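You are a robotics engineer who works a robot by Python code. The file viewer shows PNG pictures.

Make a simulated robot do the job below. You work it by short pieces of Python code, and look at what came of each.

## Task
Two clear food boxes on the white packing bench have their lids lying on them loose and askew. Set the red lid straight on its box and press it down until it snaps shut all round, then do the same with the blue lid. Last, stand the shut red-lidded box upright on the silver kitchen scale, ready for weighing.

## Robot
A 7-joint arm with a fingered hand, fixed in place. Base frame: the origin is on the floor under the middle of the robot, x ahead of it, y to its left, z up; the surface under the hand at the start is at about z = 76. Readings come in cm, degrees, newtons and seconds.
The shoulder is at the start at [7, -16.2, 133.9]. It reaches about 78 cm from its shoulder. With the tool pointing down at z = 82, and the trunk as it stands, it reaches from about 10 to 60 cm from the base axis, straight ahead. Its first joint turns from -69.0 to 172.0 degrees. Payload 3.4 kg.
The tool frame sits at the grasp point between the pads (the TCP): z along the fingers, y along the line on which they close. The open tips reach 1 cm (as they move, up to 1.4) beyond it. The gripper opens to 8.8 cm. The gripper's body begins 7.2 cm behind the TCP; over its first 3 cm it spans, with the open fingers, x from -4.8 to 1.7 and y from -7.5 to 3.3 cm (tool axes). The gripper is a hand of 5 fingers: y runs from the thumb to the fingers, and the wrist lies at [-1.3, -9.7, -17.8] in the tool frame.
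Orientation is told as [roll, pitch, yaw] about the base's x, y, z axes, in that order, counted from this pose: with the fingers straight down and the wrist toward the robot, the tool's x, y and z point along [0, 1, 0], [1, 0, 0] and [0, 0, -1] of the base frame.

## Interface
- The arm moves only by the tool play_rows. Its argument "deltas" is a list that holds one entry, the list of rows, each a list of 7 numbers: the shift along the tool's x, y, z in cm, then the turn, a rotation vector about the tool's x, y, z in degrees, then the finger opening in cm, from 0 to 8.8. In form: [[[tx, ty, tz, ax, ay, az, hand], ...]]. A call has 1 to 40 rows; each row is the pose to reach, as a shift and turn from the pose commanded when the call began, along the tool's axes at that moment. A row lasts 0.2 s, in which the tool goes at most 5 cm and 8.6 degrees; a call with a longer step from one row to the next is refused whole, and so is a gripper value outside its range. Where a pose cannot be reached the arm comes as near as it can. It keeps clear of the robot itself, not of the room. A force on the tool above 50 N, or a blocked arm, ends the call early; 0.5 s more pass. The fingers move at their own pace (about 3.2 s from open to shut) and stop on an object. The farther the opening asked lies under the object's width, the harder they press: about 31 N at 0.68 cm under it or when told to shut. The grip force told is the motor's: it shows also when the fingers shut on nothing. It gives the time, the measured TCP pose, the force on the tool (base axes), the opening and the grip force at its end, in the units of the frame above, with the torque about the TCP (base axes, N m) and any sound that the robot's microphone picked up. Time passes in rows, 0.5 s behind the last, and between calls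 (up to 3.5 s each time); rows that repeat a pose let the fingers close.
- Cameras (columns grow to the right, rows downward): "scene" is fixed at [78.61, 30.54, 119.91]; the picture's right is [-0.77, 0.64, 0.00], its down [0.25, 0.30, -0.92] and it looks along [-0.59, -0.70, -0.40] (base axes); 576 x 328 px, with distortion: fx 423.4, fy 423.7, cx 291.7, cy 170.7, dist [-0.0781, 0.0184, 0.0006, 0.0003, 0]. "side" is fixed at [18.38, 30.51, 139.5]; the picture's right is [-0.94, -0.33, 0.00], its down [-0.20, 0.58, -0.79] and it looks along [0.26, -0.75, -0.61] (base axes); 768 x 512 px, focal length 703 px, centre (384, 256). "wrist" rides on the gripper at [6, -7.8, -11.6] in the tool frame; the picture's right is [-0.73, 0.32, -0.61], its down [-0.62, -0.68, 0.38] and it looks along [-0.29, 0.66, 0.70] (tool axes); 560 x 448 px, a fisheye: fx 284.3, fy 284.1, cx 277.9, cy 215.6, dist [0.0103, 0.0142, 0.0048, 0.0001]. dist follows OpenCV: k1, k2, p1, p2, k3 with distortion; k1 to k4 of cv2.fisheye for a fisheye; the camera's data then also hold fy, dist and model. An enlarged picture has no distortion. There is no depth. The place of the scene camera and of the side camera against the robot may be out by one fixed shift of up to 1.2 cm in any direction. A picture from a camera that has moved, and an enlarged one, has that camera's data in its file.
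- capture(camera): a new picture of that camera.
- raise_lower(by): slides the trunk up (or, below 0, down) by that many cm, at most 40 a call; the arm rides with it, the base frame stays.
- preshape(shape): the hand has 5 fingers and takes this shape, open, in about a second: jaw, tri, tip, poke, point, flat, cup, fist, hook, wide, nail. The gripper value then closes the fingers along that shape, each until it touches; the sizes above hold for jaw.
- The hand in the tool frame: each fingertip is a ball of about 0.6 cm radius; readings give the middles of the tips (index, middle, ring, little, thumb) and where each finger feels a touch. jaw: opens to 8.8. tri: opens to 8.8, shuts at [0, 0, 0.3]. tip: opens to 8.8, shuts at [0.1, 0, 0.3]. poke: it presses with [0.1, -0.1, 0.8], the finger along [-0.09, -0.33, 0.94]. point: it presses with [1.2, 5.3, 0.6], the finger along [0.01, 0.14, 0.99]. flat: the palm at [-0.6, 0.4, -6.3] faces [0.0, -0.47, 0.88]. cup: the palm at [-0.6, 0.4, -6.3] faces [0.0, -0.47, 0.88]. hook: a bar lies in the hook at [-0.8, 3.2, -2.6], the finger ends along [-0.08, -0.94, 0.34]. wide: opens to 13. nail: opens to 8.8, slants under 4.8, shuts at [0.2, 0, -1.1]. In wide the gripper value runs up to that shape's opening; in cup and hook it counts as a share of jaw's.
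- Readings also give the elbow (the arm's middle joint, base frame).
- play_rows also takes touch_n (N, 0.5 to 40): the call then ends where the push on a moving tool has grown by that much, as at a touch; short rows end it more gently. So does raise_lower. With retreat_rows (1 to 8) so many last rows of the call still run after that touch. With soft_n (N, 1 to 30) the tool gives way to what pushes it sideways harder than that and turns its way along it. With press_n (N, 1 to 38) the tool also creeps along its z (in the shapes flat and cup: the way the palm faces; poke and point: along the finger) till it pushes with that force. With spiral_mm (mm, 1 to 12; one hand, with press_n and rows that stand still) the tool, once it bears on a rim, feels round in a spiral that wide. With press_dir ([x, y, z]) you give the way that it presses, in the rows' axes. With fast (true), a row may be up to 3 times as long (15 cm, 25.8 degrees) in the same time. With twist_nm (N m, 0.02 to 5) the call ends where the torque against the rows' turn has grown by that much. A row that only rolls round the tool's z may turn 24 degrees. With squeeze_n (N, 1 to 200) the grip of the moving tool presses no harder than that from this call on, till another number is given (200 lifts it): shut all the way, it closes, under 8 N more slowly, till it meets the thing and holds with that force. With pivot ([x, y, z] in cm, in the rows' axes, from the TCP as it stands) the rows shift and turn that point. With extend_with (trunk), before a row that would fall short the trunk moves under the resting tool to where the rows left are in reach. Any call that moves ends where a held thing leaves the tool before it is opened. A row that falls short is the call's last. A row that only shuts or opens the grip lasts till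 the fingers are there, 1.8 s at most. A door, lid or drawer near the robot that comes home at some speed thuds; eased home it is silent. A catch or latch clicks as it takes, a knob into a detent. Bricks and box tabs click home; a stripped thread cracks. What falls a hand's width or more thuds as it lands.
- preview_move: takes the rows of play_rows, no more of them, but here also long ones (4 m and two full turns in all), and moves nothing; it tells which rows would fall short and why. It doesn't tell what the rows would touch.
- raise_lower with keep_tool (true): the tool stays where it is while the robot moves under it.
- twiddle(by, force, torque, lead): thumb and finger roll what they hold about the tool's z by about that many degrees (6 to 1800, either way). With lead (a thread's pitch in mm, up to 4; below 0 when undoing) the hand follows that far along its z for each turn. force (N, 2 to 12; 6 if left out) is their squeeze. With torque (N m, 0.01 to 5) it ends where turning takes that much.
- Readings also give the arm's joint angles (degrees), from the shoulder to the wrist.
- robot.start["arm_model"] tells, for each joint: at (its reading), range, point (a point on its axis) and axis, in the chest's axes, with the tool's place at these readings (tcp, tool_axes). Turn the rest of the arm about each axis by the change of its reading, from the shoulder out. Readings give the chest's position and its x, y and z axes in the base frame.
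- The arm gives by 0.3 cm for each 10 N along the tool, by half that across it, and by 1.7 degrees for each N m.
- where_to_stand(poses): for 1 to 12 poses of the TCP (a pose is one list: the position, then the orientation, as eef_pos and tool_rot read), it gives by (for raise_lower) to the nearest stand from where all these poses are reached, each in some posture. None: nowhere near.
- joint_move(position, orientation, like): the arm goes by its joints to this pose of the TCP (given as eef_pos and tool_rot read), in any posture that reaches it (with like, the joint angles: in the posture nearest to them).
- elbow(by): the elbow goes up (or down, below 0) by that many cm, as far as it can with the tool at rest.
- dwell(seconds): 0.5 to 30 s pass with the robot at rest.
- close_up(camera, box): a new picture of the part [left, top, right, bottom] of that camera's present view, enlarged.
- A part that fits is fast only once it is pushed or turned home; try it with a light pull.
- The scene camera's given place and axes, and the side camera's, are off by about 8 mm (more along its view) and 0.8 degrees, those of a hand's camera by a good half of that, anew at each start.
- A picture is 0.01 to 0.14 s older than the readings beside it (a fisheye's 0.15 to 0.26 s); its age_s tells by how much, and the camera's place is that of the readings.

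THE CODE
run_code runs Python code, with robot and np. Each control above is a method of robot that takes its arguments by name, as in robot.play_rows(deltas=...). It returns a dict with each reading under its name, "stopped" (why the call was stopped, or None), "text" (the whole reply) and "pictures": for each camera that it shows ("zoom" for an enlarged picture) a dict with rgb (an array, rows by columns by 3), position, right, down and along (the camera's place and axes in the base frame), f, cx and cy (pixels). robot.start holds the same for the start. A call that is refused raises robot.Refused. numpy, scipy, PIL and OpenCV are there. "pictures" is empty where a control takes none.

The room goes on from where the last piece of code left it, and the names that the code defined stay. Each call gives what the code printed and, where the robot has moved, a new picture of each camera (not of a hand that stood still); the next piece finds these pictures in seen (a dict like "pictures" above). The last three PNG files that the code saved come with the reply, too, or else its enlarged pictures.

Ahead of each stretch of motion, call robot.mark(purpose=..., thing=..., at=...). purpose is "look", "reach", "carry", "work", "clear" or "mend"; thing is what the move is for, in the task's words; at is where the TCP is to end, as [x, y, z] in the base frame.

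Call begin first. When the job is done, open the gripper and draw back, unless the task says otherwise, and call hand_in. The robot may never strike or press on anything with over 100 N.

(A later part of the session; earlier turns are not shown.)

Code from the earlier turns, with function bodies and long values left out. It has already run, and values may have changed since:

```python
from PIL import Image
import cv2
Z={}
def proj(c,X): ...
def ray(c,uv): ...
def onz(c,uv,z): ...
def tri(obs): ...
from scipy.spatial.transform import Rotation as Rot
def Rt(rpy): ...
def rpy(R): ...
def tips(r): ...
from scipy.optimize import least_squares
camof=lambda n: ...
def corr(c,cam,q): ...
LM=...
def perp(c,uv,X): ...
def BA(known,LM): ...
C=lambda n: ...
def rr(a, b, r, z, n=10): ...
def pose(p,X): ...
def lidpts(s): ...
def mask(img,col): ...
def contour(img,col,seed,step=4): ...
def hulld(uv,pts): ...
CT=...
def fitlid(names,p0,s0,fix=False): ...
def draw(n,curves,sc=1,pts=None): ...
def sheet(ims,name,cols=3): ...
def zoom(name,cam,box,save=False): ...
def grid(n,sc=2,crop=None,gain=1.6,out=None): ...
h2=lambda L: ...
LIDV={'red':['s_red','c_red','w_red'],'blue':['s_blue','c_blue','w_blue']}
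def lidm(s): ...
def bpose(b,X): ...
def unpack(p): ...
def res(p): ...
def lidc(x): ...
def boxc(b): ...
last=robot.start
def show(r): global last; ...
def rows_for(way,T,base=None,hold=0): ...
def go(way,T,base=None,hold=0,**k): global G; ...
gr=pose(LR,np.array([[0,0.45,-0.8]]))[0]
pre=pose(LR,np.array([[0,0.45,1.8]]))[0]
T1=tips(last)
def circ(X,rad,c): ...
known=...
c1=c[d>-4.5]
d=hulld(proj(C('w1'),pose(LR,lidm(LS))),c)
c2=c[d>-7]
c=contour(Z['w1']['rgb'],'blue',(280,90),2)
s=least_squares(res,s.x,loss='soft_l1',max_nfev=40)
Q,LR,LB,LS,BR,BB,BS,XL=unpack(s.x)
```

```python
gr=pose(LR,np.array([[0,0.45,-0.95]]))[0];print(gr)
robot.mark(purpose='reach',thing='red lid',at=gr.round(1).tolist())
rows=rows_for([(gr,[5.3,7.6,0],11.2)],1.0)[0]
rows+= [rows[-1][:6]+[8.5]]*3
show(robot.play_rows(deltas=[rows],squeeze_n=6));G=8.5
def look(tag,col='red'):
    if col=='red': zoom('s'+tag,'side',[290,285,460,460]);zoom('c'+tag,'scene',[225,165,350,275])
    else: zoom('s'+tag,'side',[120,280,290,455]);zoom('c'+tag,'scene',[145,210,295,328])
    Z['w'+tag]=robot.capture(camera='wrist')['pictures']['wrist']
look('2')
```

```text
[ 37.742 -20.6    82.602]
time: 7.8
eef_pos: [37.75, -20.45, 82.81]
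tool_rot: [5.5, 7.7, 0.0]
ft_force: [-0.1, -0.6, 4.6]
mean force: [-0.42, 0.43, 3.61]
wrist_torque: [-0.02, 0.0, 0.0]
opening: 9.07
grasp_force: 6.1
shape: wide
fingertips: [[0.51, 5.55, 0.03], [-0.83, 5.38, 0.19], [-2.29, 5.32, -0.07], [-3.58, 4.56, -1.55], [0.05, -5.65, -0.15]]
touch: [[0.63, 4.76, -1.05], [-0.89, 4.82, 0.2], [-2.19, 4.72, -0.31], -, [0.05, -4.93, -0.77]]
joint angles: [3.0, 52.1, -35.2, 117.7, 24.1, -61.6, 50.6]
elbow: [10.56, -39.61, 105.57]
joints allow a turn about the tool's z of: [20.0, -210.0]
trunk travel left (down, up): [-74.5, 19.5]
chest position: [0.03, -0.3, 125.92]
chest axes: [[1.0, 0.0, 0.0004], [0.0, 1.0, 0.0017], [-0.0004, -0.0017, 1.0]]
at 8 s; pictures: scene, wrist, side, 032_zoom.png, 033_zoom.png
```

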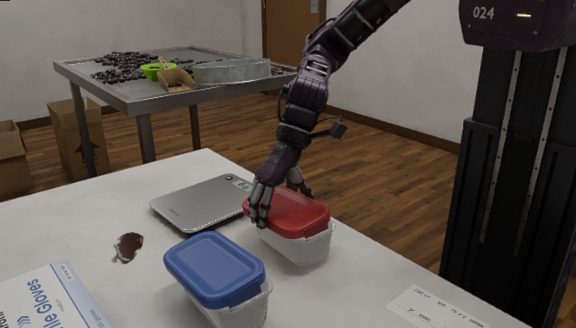

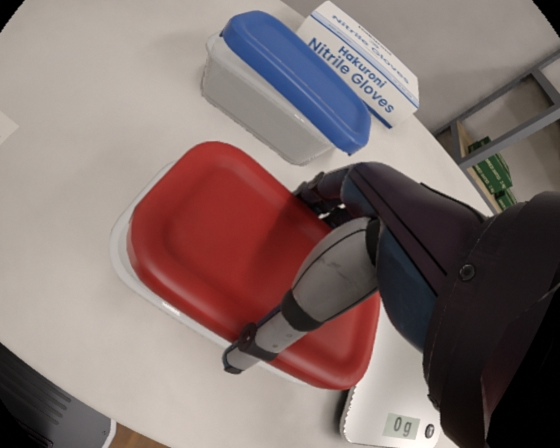

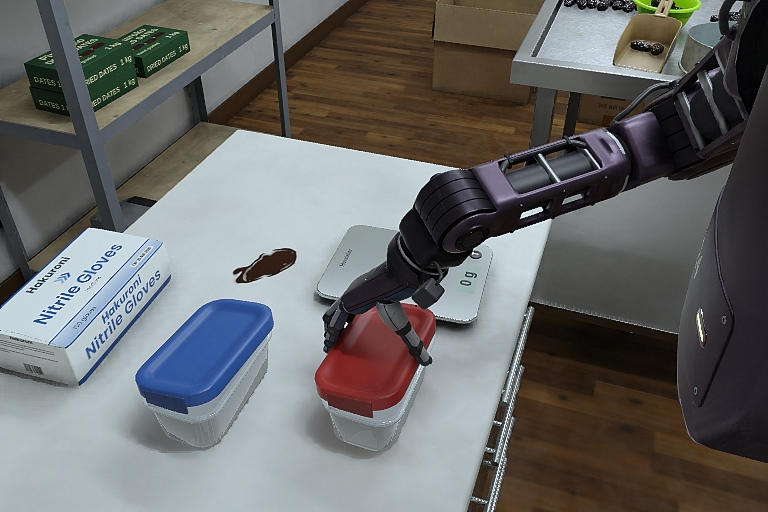

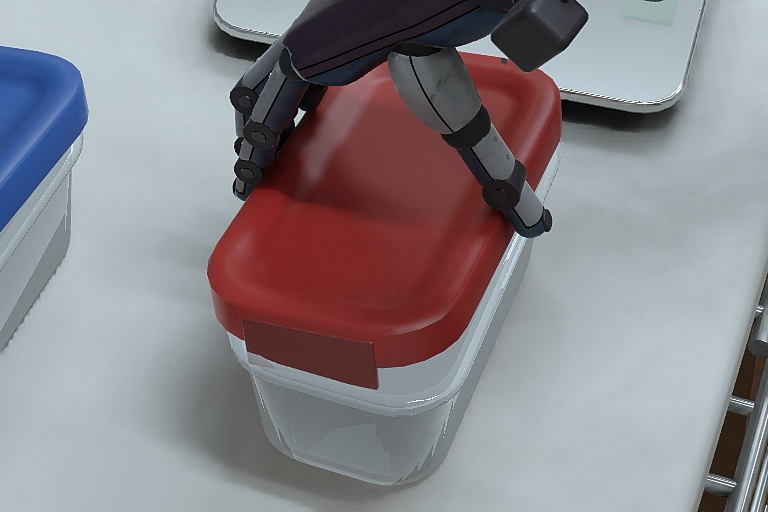

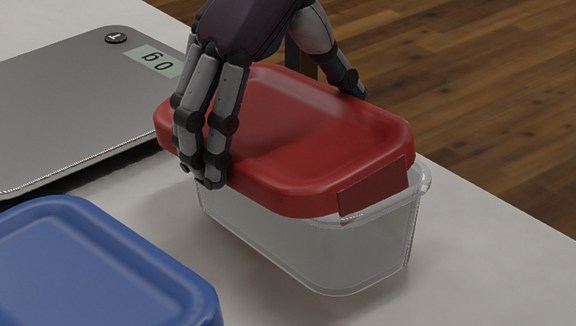

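```python
def hullpts(n,col,p):
    img=Z[n]['rgb'];m=mask(img,col);m=cv2.morphologyEx(m,cv2.MORPH_OPEN,np.ones((5,5)))
    c=C(n);big=LS.copy();big[:3]+=1.0;X=np.vstack([pose(p,lidm(big)+[0,0,.6]),pose(p,lidm(big)-[0,0,.6])])
    roi=np.zeros_like(m);cv2.fillConvexPoly(roi,cv2.convexHull(proj(c,X).astype(np.int32)),1);m=m*roi
    cs,_=cv2.findContours(m,cv2.RETR_EXTERNAL,cv2.CHAIN_APPROX_NONE)
    P=np.vstack([k[:,0] for k in cs if cv2.contourArea(k)>300]).astype(float);H,W=m.shape
    return P[(P[:,0]>2)&(P[:,1]>2)&(P[:,0]<W-3)&(P[:,1]<H-3)][::3]
def virt(c,p):
    a=p[:3]-c['position'];dist=np.linalg.norm(a);a=a/dist;r_=np.cross(c['down'],a);r_/=np.linalg.norm(r_)
    return dict(position=c['position'],right=r_,down=np.cross(a,r_),along=a,f=dist,cx=0,cy=0)
def lidfit(tag,col,p,box=None,pic=True):
    ns=[k+tag for k in 'scw'];p=np.array(p,float)
    PT={n:hullpts(n,col,p) for n in ns};V={n:virt(C(n),p) for n in ns}
    U={n:proj(V[n],C(n)['position']+ray(C(n),PT[n])) for n in ns}
    def rs(x): return np.concatenate([hulld(proj(V[n],pose(x,lidm(LS))),U[n])+.5*V[n]['f']/Z[n]['f'] for n in ns])
    for sc in [.2,.08,.04]: o=least_squares(rs,p,loss='cauchy' if sc>.05 else 'arctan',f_scale=sc if sc>.05 else .07);p=o.x
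    print('lid',p,'inliers',np.mean(abs(o.fun)<.08).round(2))
    if pic: sheet([draw(n,lidc(p)+(boxc(box) if box is not None else []),sc=1 if n[0]=='s' else 1.35) for n in ns],'fit.png',2)
    return p
L2=lidfit('2','red',LR,BR);print(LR)
```

```text
lid [ 37.807 -21.23   83.453   5.11    7.206  -0.081] inliers 0.47
[ 37.863 -21.137  83.498   5.398   7.599   0.176]
at 8 s; pictures: fit.png
```

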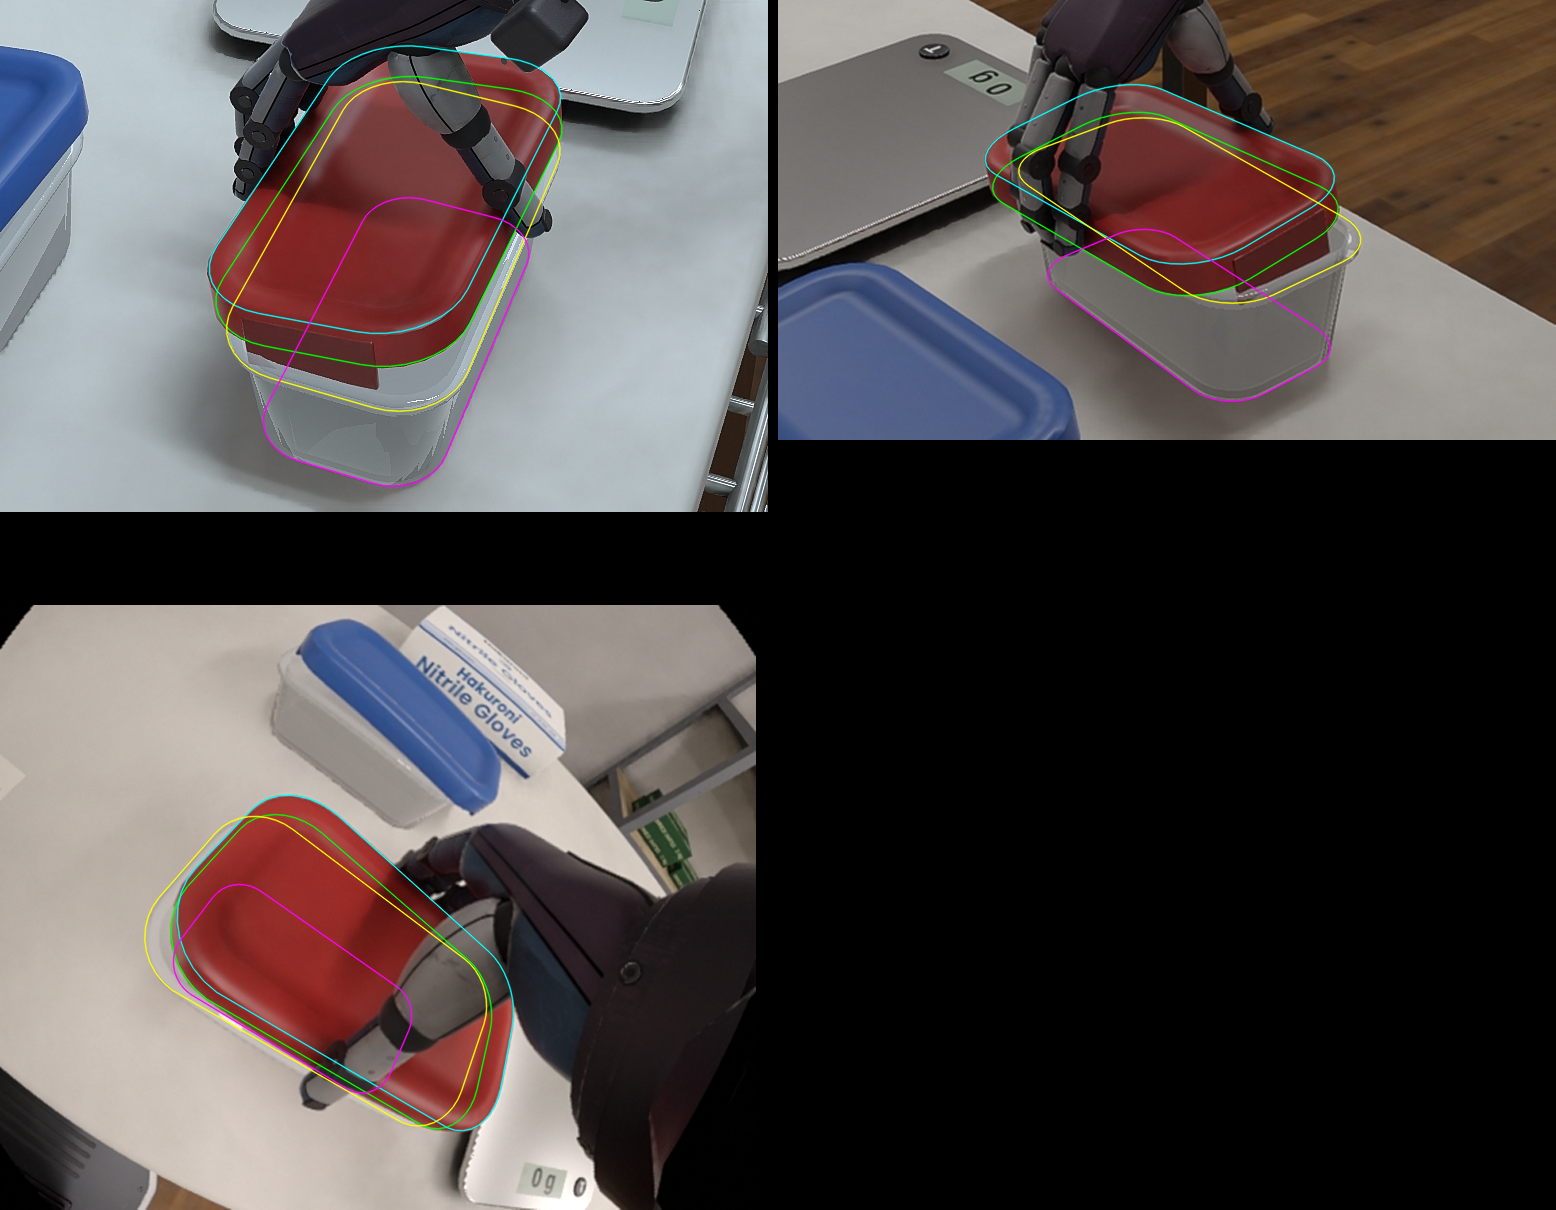

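```python
E=lambda p:Rot.from_euler('xyz',p[3:6],degrees=True).as_matrix()
def tool_for(Lnow,Lt,r=None):
    r=r or last;Lnow=np.array(Lnow,float);Lt=np.array(Lt,float);D=E(Lt)@E(Lnow).T
    return Lt[:3]+D@(np.array(r['eef_pos'])-Lnow[:3]),rpy(D@Rt(r['tool_rot']))
a=tool_for(L2,[37.65,-20.95,84.15,4,5.5,-.1]);b=tool_for(L2,[BR[0],BR[1],84.1,0,0,BR[2]]);print(a,b)
robot.mark(purpose='carry',thing='red lid',at=(b[0]-[0,0,1.2]).round(1).tolist())
go([(*a,8.5),(*b,8.5)],1.4)
look('3');L3=lidfit('3','red',[BR[0],BR[1],84.0,0,0,0],BR)
```

```text
(array([ 37.611, -20.183,  83.49 ]), array([ 4.387,  5.996, -0.029])) (array([ 37.068, -19.279,  83.388]), array([ 0.38 ,  0.499, -0.15 ]))
time: 9.7
eef_pos: [37.06, -19.3, 83.27]
tool_rot: [0.4, 0.4, -0.2]
ft_force: [0.3, 0.0, -0.4]
wrist_torque: [0.0, -0.02, -0.01]
opening: 9.33
grasp_force: 6.5
shape: wide
fingertips: [[0.47, 5.38, 0.05], [-0.83, 5.38, 0.19], [-2.29, 5.32, -0.07], [-3.58, 4.56, -1.55], [0.03, -5.58, -0.13]]
touch: [[0.66, 4.78, -0.93], [-0.9, 4.76, 0.26], [-2.2, 4.86, -0.43], -, [-0.03, -4.98, -0.84]]
joint angles: [-1.8, 49.1, -35.8, 123.1, 7.6, -64.3, 54.7]
elbow: [8.57, -38.63, 104.22]
joints allow a turn about the tool's z of: [20.0, -270.0]
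trunk travel left (down, up): [-74.5, 19.5]
chest position: [0.06, -0.31, 125.92]
chest axes: [[1.0, 0.0, 0.0001], [0.0, 1.0, 0.0018], [-0.0001, -0.0018, 1.0]]
lid [ 37.067 -19.942  84.037  -0.485   0.348   0.097] inliers 0.38
at 10 s; pictures: scene, wrist, side, fit.png
```

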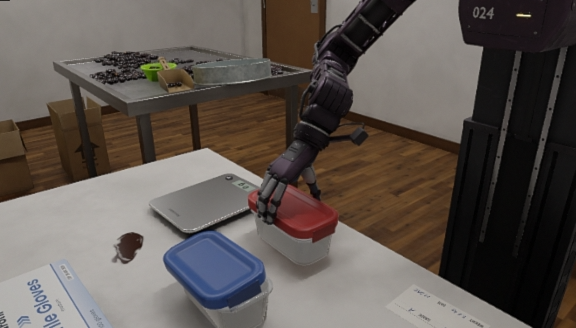

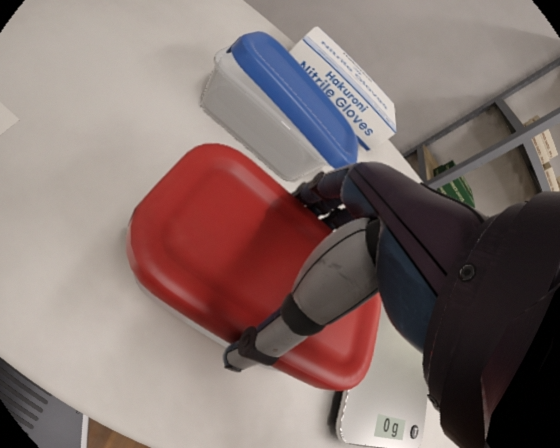

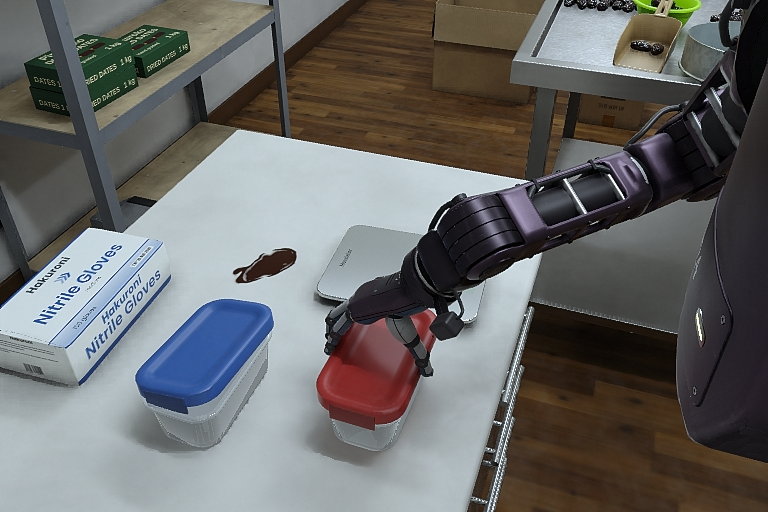

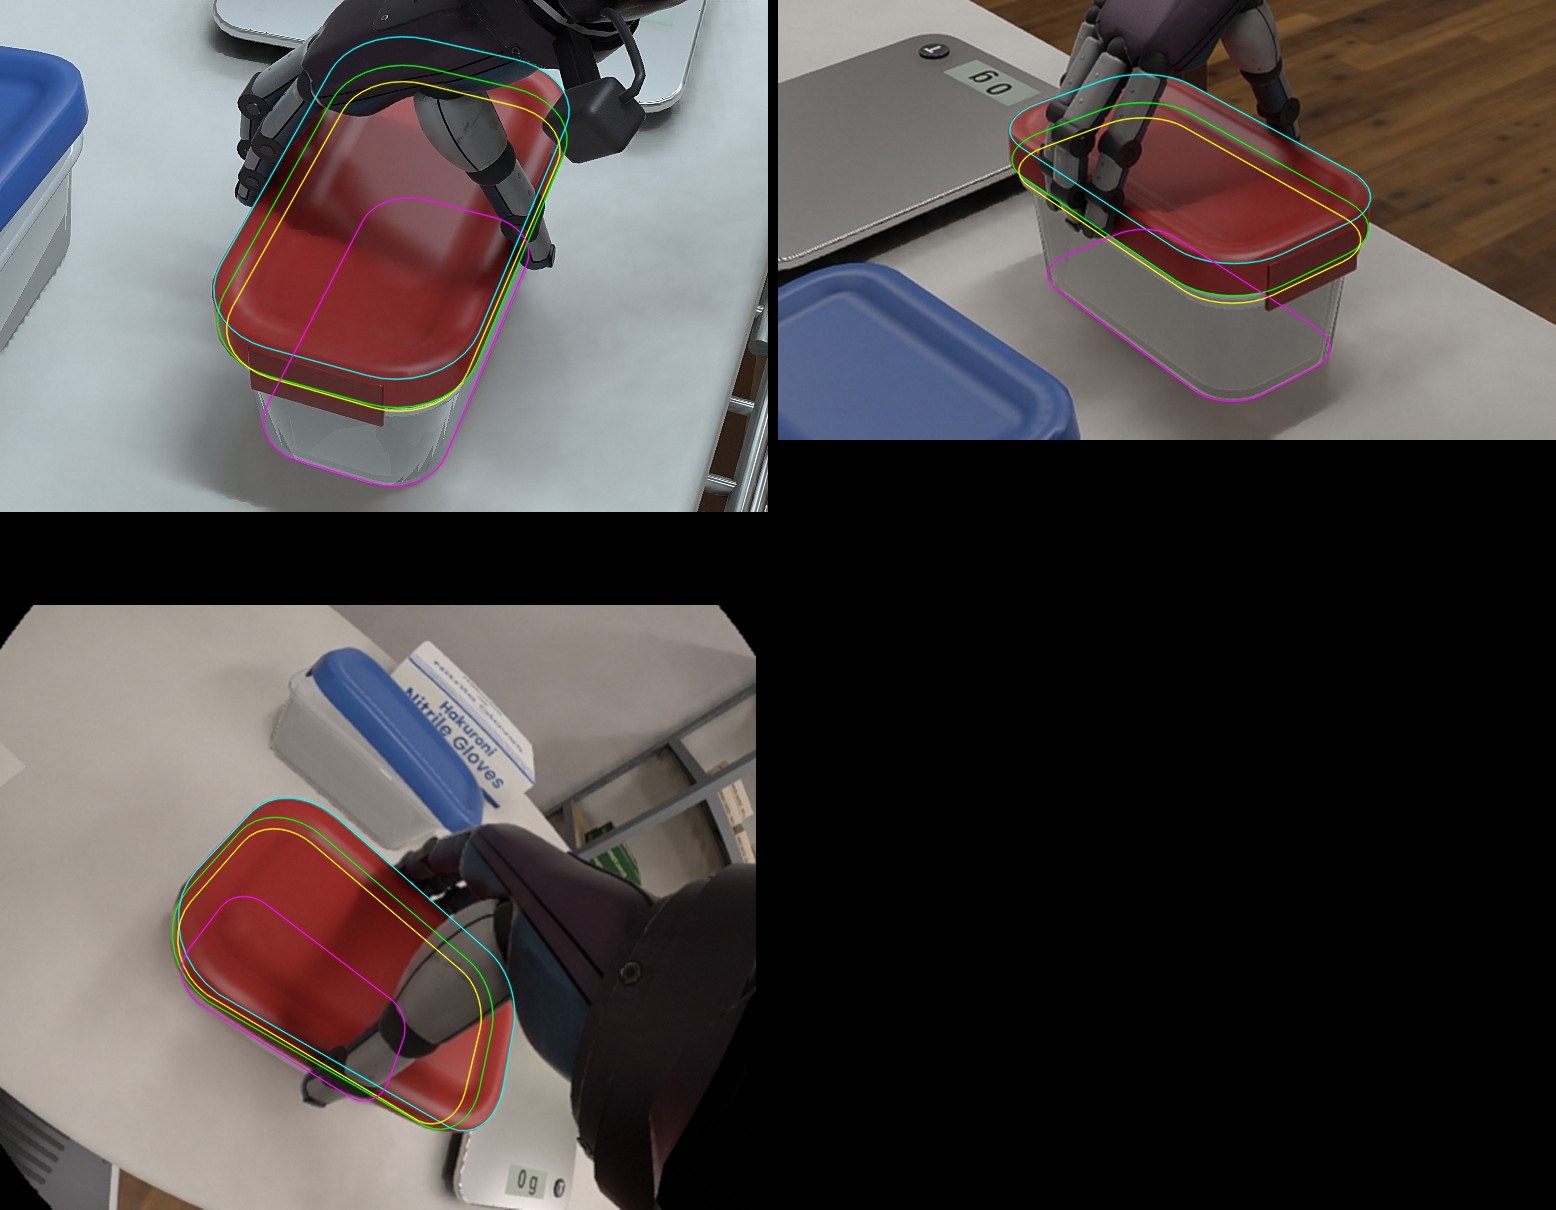

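```python
a=tool_for(L3,[BR[0],BR[1],83.7,-.1,.1,BR[2]+.1]);b=tool_for(L3,[BR[0],BR[1],82.3,-.1,.1,BR[2]+.1])
robot.mark(purpose='carry',thing='red lid',at=b[0].round(1).tolist())
go([(*a,8.5),(*b,8.5)],1.8,touch_n=7)
look('4');L4=lidfit('4','red',[BR[0],BR[1],last['eef_pos'][2]+.75,0,0,0],BR)
```

```text
time: 11.7
eef_pos: [37.05, -19.46, 82.44]
tool_rot: [1.0, 0.2, -0.2]
ft_force: [0.2, 0.3, 1.5]
wrist_torque: [0.05, 0.02, 0.0]
opening: 9.28
grasp_force: 5.7
shape: wide
fingertips: [[0.48, 5.26, 0.02], [-0.87, 5.12, 0.25], [-2.3, 5.14, -0.13], [-3.58, 4.56, -1.55], [0.03, -5.58, -0.13]]
touch: [[0.54, 4.75, -0.91], [-0.87, 4.8, 0.19], [-2.29, 4.75, -0.25], -, [-0.04, -4.97, -0.91]]
joint angles: [-2.7, 48.9, -35.6, 121.6, 6.9, -62.0, 55.0]
elbow: [8.14, -38.37, 104.1]
joints allow a turn about the tool's z of: [20.0, -270.0]
trunk travel left (down, up): [-74.5, 19.5]
chest position: [0.04, -0.32, 125.91]
chest axes: [[1.0, 0.0, 0.0002], [0.0, 1.0, 0.0019], [-0.0002, -0.0019, 1.0]]
stopped in row 7: the force on the tool changed by as much as was asked; the commanded pose now lies on the row's line, as far along as the tool got
lid [ 37.002 -20.108  83.216   4.116   0.354   0.343] inliers 0.42
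at 12 s; pictures: scene, wrist, side, fit.png
```

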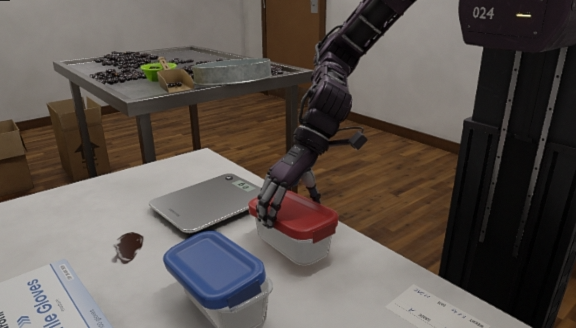

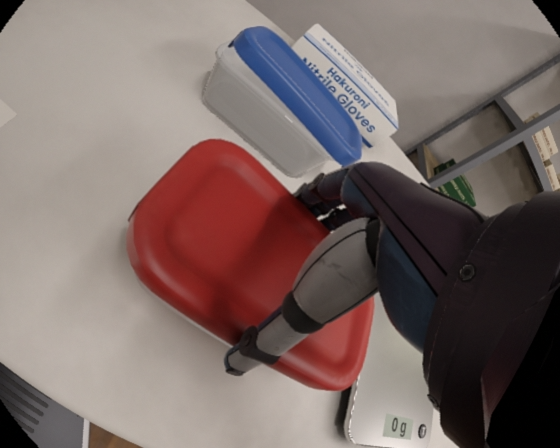

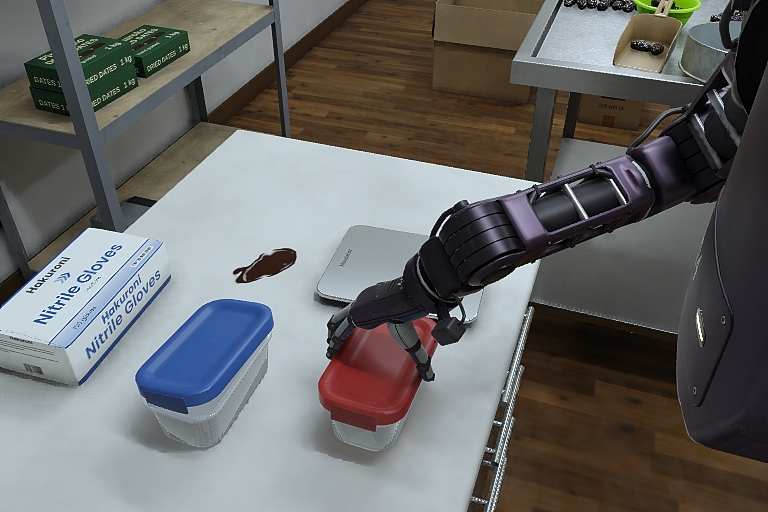

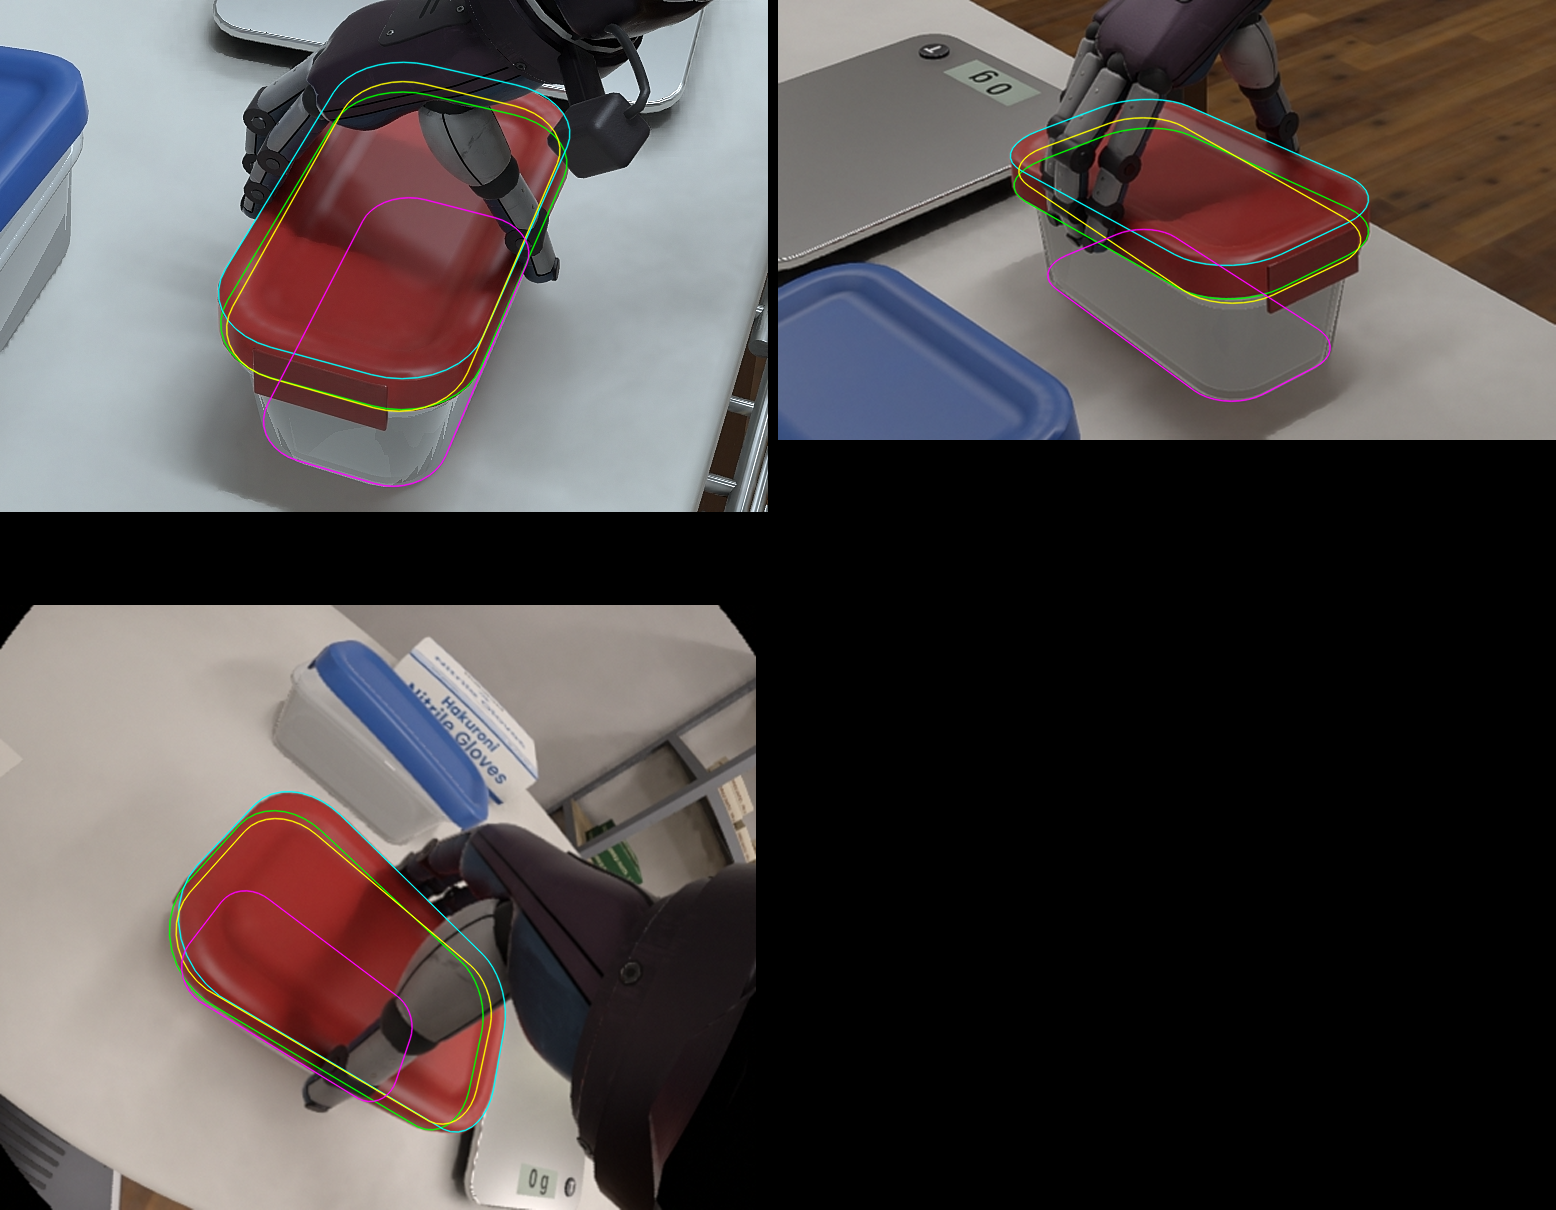

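```python
a=tool_for(L4,[37.07,-19.83,83.2,3.9,.3,-.2]);b=tool_for(L4,[37.06,-19.85,82.6,0.3,.2,-.2]);print(a,b)
robot.mark(purpose='work',thing='red lid',at=b[0].round(1).tolist())
go([(*a,8.5),(*b,8.5)],2.0,touch_n=7)
look('5');L5=lidfit('5','red',[BR[0],BR[1],last['eef_pos'][2]+.75,2,0,0],BR)
```

```text
(array([ 37.125, -19.186,  82.422]), array([ 0.785,  0.144, -0.742])) (array([ 37.116, -19.256,  81.783]), array([-2.814,  0.01 , -0.732]))
time: 14.1
eef_pos: [37.17, -19.11, 82.46]
tool_rot: [-2.2, 0.2, -0.5]
ft_force: [0.0, -0.2, 2.6]
wrist_torque: [0.06, 0.11, 0.01]
opening: 9.34
grasp_force: 6.0
shape: wide
fingertips: [[0.48, 5.4, -0.02], [-0.87, 5.12, 0.25], [-2.3, 5.14, -0.13], [-3.58, 4.56, -1.55], [0.03, -5.58, -0.13]]
touch: [[0.58, 4.85, -1.03], [-0.92, 4.8, 0.17], [-2.31, 4.78, -0.29], -, [0.13, -5.04, -1.02]]
joint angles: [-1.5, 46.6, -36.9, 121.7, 3.9, -66.3, 53.9]
elbow: [8.67, -37.66, 103.21]
joints allow a turn about the tool's z of: [20.0, -270.0]
trunk travel left (down, up): [-74.5, 19.5]
chest position: [0.01, -0.29, 125.91]
chest axes: [[1.0, 0.0, 0.0005], [0.0, 1.0, 0.0016], [-0.0005, -0.0016, 1.0]]
stopped in row 10: the force on the tool changed by as much as was asked; the commanded pose now lies on the row's line, as far along as the tool got
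lid [ 37.094 -19.641  83.177   4.063   1.115  -1.218] inliers 0.36
at 14 s; pictures: scene, wrist, side, fit.png
```

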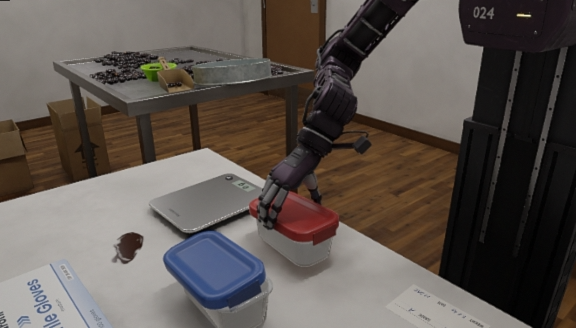

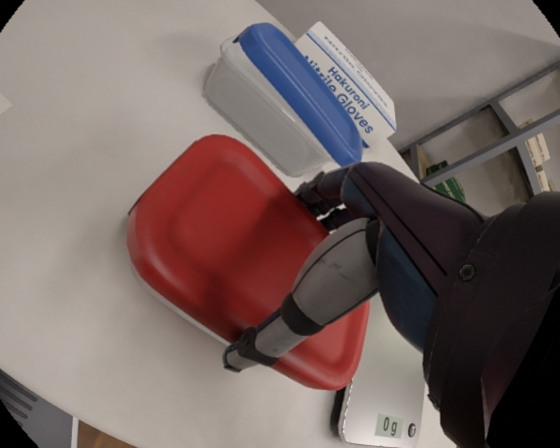

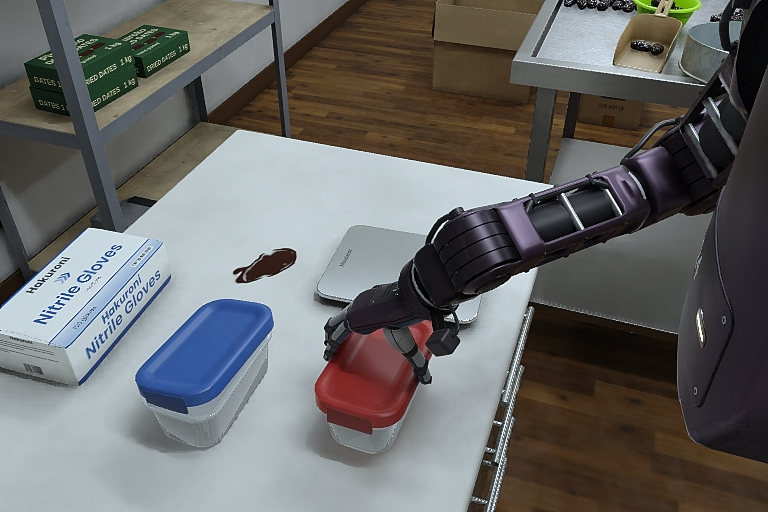

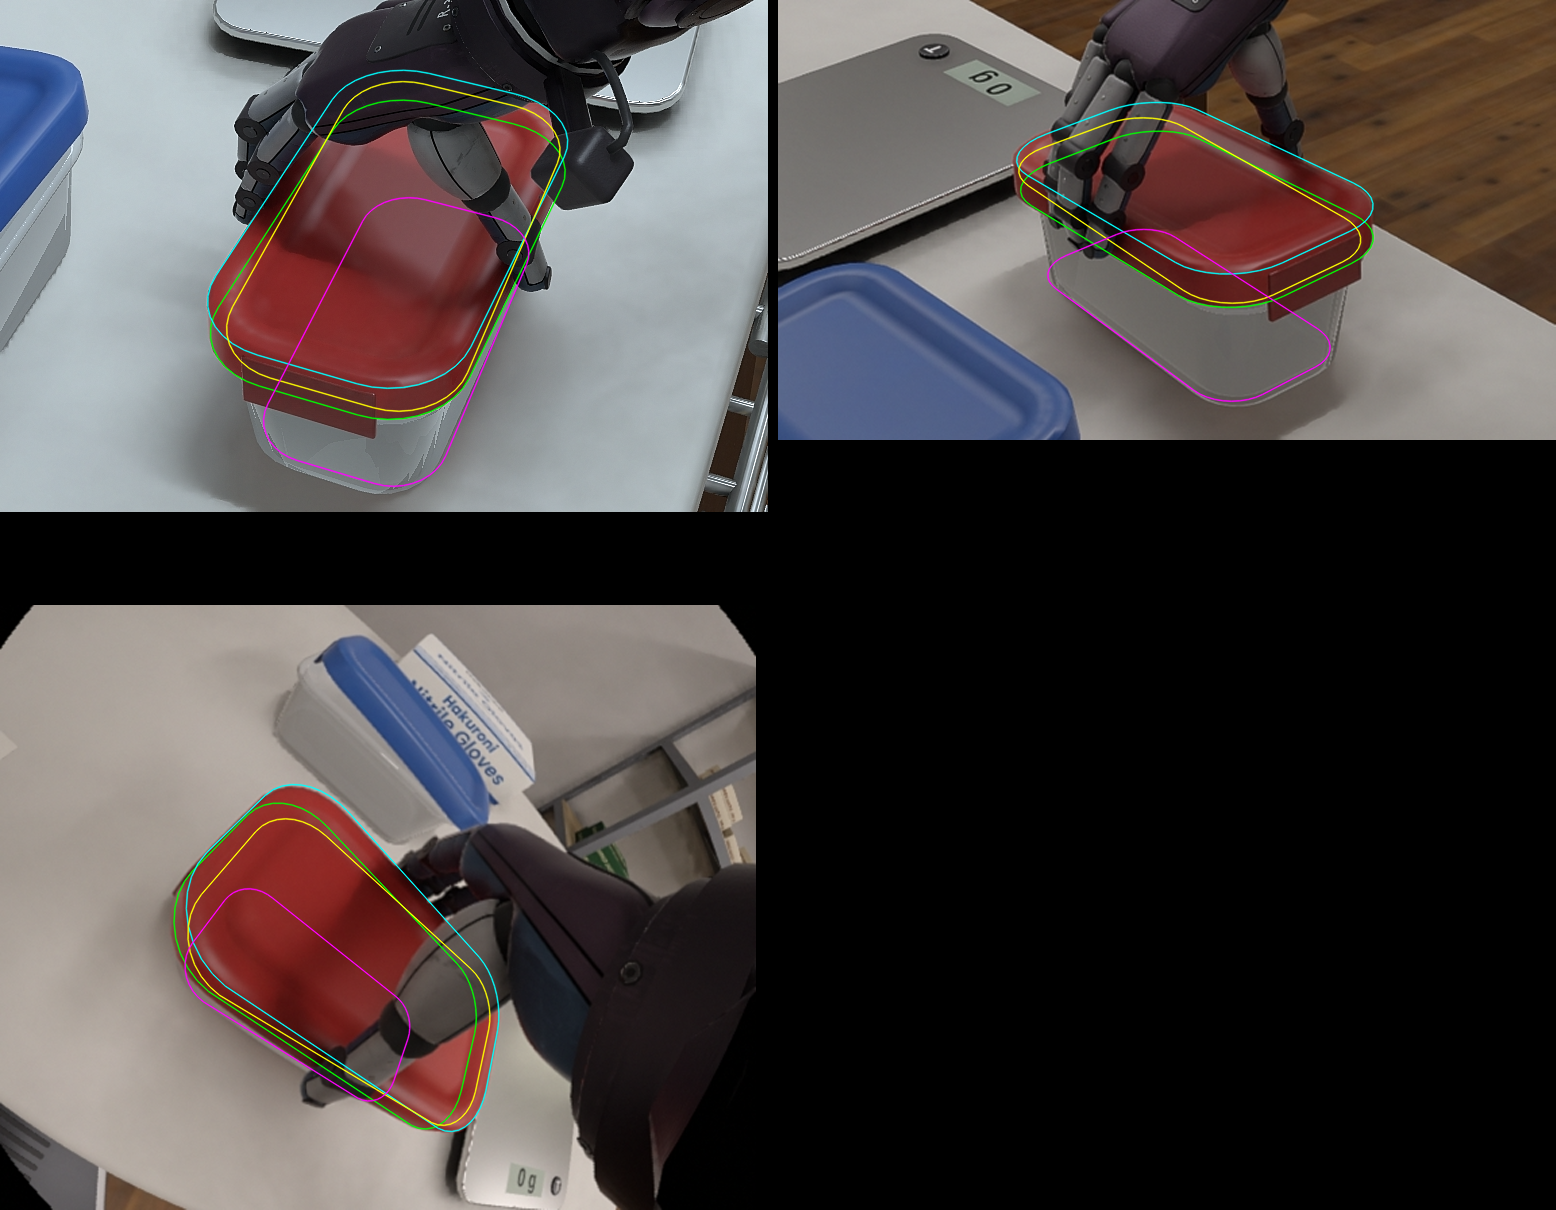

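```python
zoom('s5b','side',[305,375,433,460]);grid('s5b')
zoom('c5b','scene',[245,214,341,270]);grid('c5b')
zoom('w5b','wrist',[115,170,290,380]);grid('w5b')
```

```text
at 14 s; pictures: s5b.png, c5b.png, w5b.png
```

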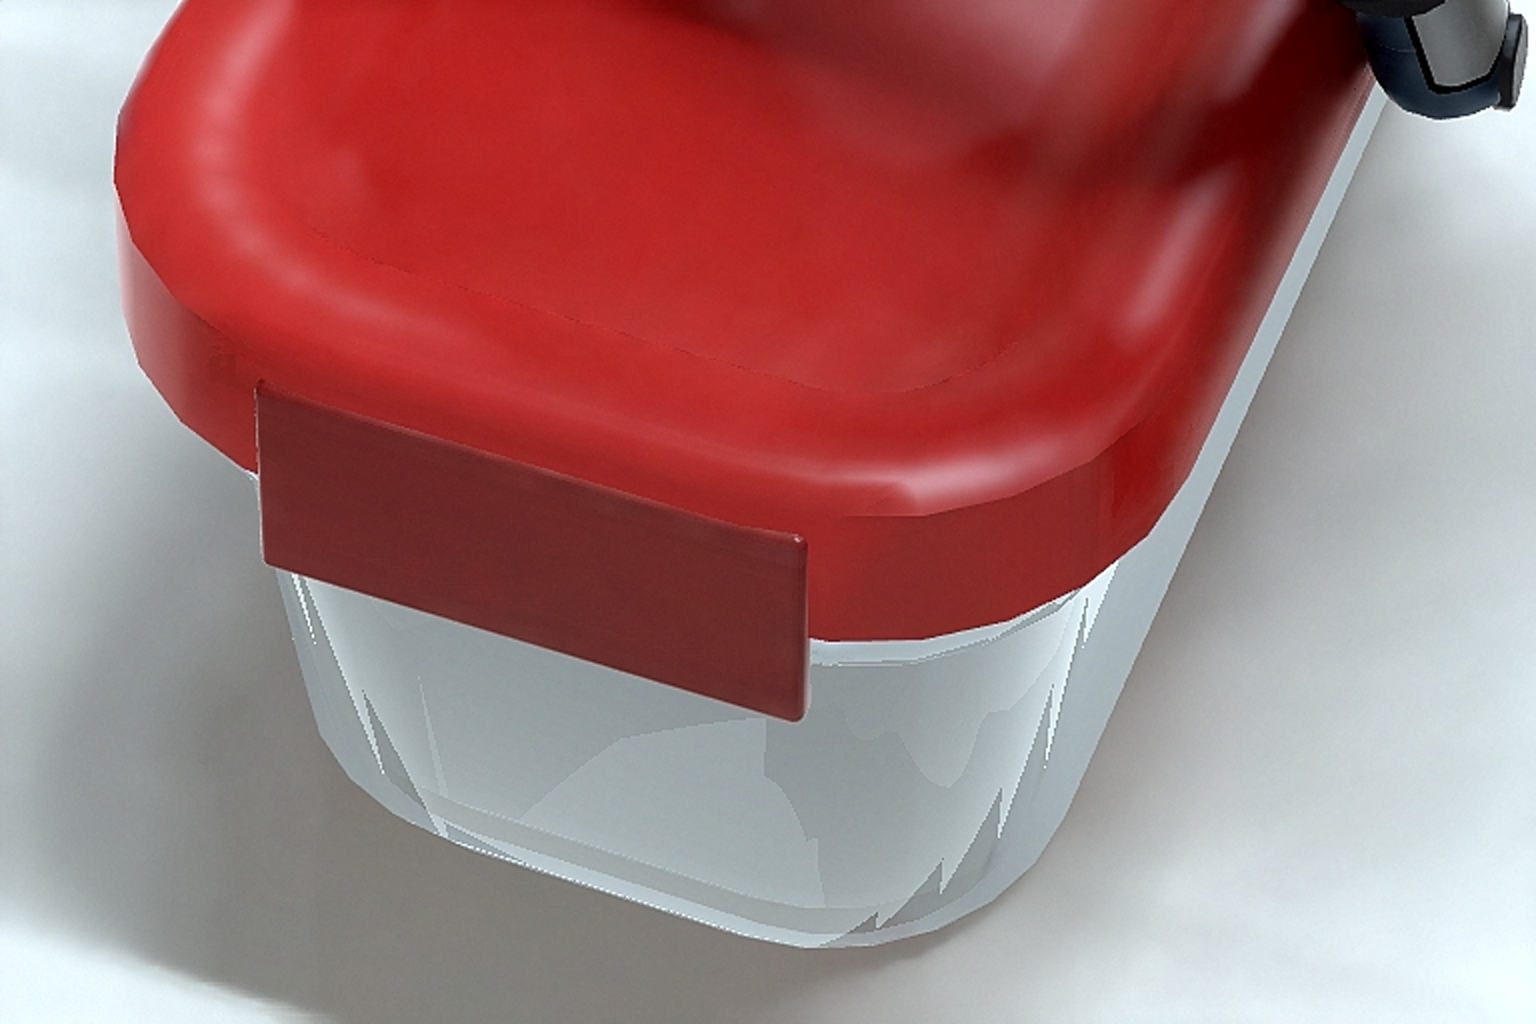

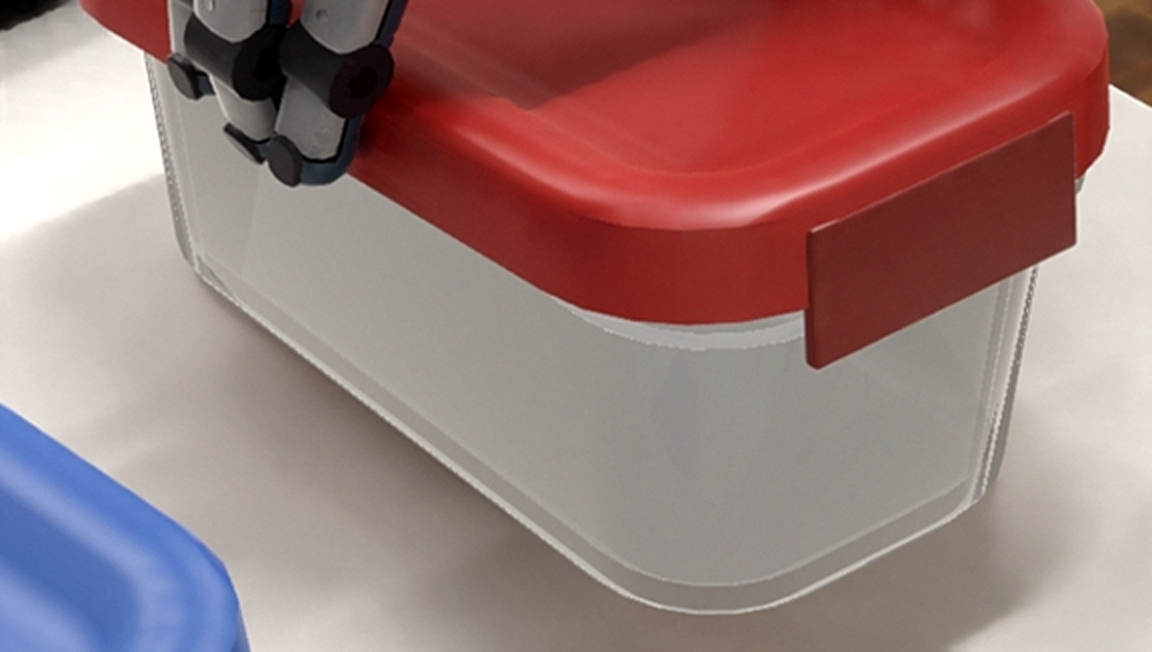

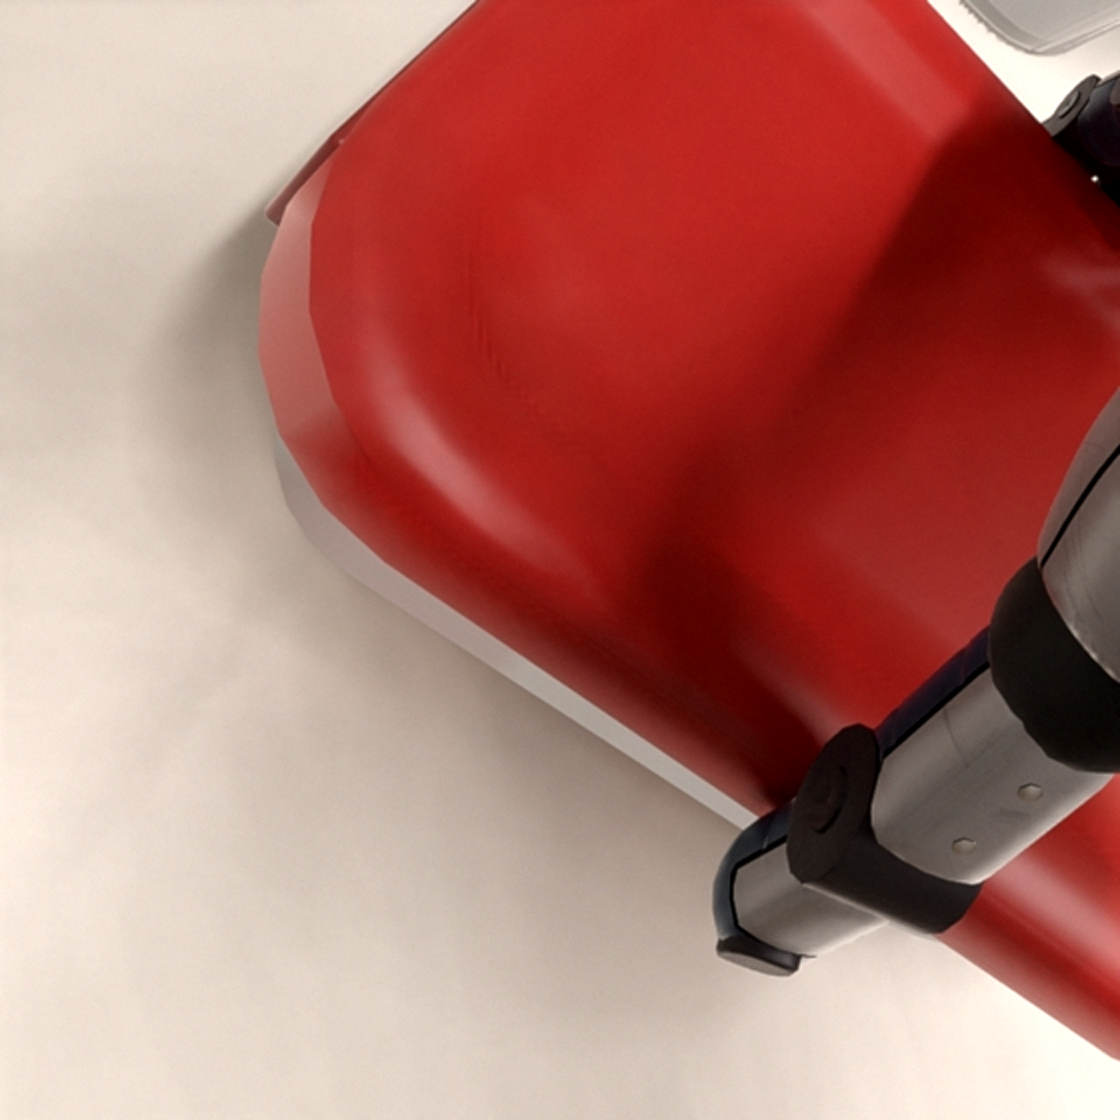

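```python
def boxfit(b0,rim,bot,zoff=0):
    def rs(b):
        R_=bpose(b,np.vstack([rr(*BS[:3],BS[3]+zoff),rr(*BS[:3],BS[3]-.25+zoff)]));B_=bpose(b,rr(*BS[4:7],BS[7]+zoff));r=[]
        for D,X in((rim,R_),(bot,B_)):
            for n,p in D.items():
                c=C(n);r+=list(hulld(proj(c,X),p)*((X[0]-c['position'])@c['along'])/c['f'])
        return np.array(r)
    o=least_squares(rs,b0,loss='soft_l1',f_scale=.05);print('box',o.x,o.fun.round(2));return o.x
B5=boxfit(BR,{'s5b':h2([(830,665),(900,665),(1000,640)]),'c5b':h2([(570,317),(630,339),(710,350),(790,337)])},
{'s5b':h2([(322,735),(352,780),(410,824),(600,887),(740,935),(820,947),(910,938),(985,908),(1035,860),(1070,805),(1200,515),(1380,115)]),
'c5b':h2([(200,280),(400,430),(590,578),(650,606),(720,615),(790,603),(900,544),(980,500)]),'w5b':h2([(350,575),(550,706),(730,822)])})
def rel(L,B):
    d=Rot.from_euler('z',-B[2],degrees=True).apply(np.r_[L[:2]-B[:2],0]);
    cs=pose(L,np.array([[4,7.6,0],[-4,7.6,0],[-4,-7.6,0],[4,-7.6,0]]))
    sk=pose(L,np.array([[0,LS[1],-1.53],[0,-LS[1],-1.53],[0,-LS[1],-.6]]))-[B[0],B[1],0]
    print('offset',d[:2],'yaw',L[5]-B[2],'corner z (+x+y,-x+y,-x-y,+x-y)',cs[:,2],'\nskirt ends',Rot.from_euler('z',-B[2],degrees=True).apply(sk))
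rel(L5,B5);rel(L4,BR);rel(LR,BR);rel(LB,BB)
print(tri([(C('s5b'),h2((260,383))),(C('c5b'),h2((812,231)))]),tri([(C('s5b'),h2((803,538))),(C('c5b'),h2((1071,113)))]),tri([(C('s5b'),h2((801,720))),(C('c5b'),h2((1075,245)))]),tri([(C('s5b'),h2((266,562))),(C('c5b'),h2((817,368)))]))
```

```text
box [ 37.085 -19.538  -1.423] [ 0.01  0.02  0.02  0.11  0.07  0.07  0.03  0.01 -0.   -0.01 -0.02  0.01 -0.04 -0.06 -0.03 -0.03  0.01 -0.   -0.01  0.07  0.01  0.03 -0.01  0.01
  0.05 -0.02 -0.    0.22  0.2   0.16]
offset [ 0.012 -0.103] yaw 0.20457764963894087 corner z (+x+y,-x+y,-x-y,+x-y) [83.638 83.793 82.717 82.561] 
skirt ends [[-0.037  8.407 82.248]
 [ 0.    -8.396 81.055]
 [ 0.018 -8.461 81.982]]
offset [-0.04 -0.11] yaw 0.5290845383169716 corner z (+x+y,-x+y,-x-y,+x-y) [83.737 83.786 82.695 82.646] 
skirt ends [[-0.124  8.4   82.295]
 [ 0.023 -8.4   81.086]
 [ 0.03  -8.467 82.013]]
offset [ 0.825 -1.136] yaw 0.36223065120785203 corner z (+x+y,-x+y,-x-y,+x-y) [83.678 84.735 83.318 82.26 ] 
skirt ends [[ 0.674  7.392 82.773]
 [ 0.571 -9.379 81.202]
 [ 0.694 -9.466 82.12 ]]
offset [ 0.829 -1.169] yaw -0.19279843430087254 corner z (+x+y,-x+y,-x-y,+x-y) [83.668 84.688 83.316 82.297] 
skirt ends [[ 0.761  7.358 82.741]
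 [ 0.509 -9.416 81.221]
 [ 0.627 -9.501 82.14 ]]
(array([ 39.71, -11.28,  83.4 ]), array([0., 0.])) (array([ 34.82, -11.25,  83.39]), array([0.02, 0.02])) (array([ 34.8 , -11.07,  81.26]), array([0.01, 0.01])) (array([ 39.71, -11.13,  81.25]), array([0., 0.]))
at 14 s; pictures: none, as the robot has not moved
```

```python
p=np.array(last['eef_pos']);o=list(last['tool_rot'])
robot.mark(purpose='mend',thing='red lid',at=(p+[0,.45,.25]).round(1).tolist())
go([(p+[0,0.03,.32],o,8.5),(p+[-.03,.45,.28],o,8.5)],1.2)
look('6');L6=lidfit('6','red',L5+[0,.4,.25,0,0,0],B5)
zoom('s6b','side',[305,375,433,460]);grid('s6b')
zoom('c6b','scene',[245,214,341,270]);grid('c6b')
```

```text
time: 15.6
eef_pos: [37.02, -18.61, 82.55]
tool_rot: [-2.8, 0.1, -0.6]
ft_force: [-0.1, -0.8, 0.8]
wrist_torque: [-0.01, 0.02, -0.03]
opening: 9.03
grasp_force: 6.3
shape: wide
fingertips: [[0.58, 5.2, 0.13], [-0.94, 5.08, 0.27], [-2.23, 5.26, 0.1], [-3.58, 4.56, -1.55], [-0.06, -5.72, -0.16]]
touch: [[0.56, 4.57, -0.66], [-0.95, 4.71, 0.15], [-2.21, 4.67, -0.23], -, [-0.05, -5.09, -0.39]]
joint angles: [-1.4, 45.6, -37.4, 122.5, 2.6, -68.2, 53.7]
elbow: [8.87, -36.94, 103.04]
joints allow a turn about the tool's z of: [20.0, -270.0]
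trunk travel left (down, up): [-74.5, 19.5]
chest position: [0.06, -0.31, 125.92]
chest axes: [[1.0, 0.0, 0.0001], [0.0, 1.0, 0.0018], [-0.0001, -0.0018, 1.0]]
lid [ 36.764 -19.269  82.971  -1.908  -1.317   0.12 ] inliers 0.39
at 16 s; pictures: scene, wrist, side, fit.png, s6b.png, c6b.png
```

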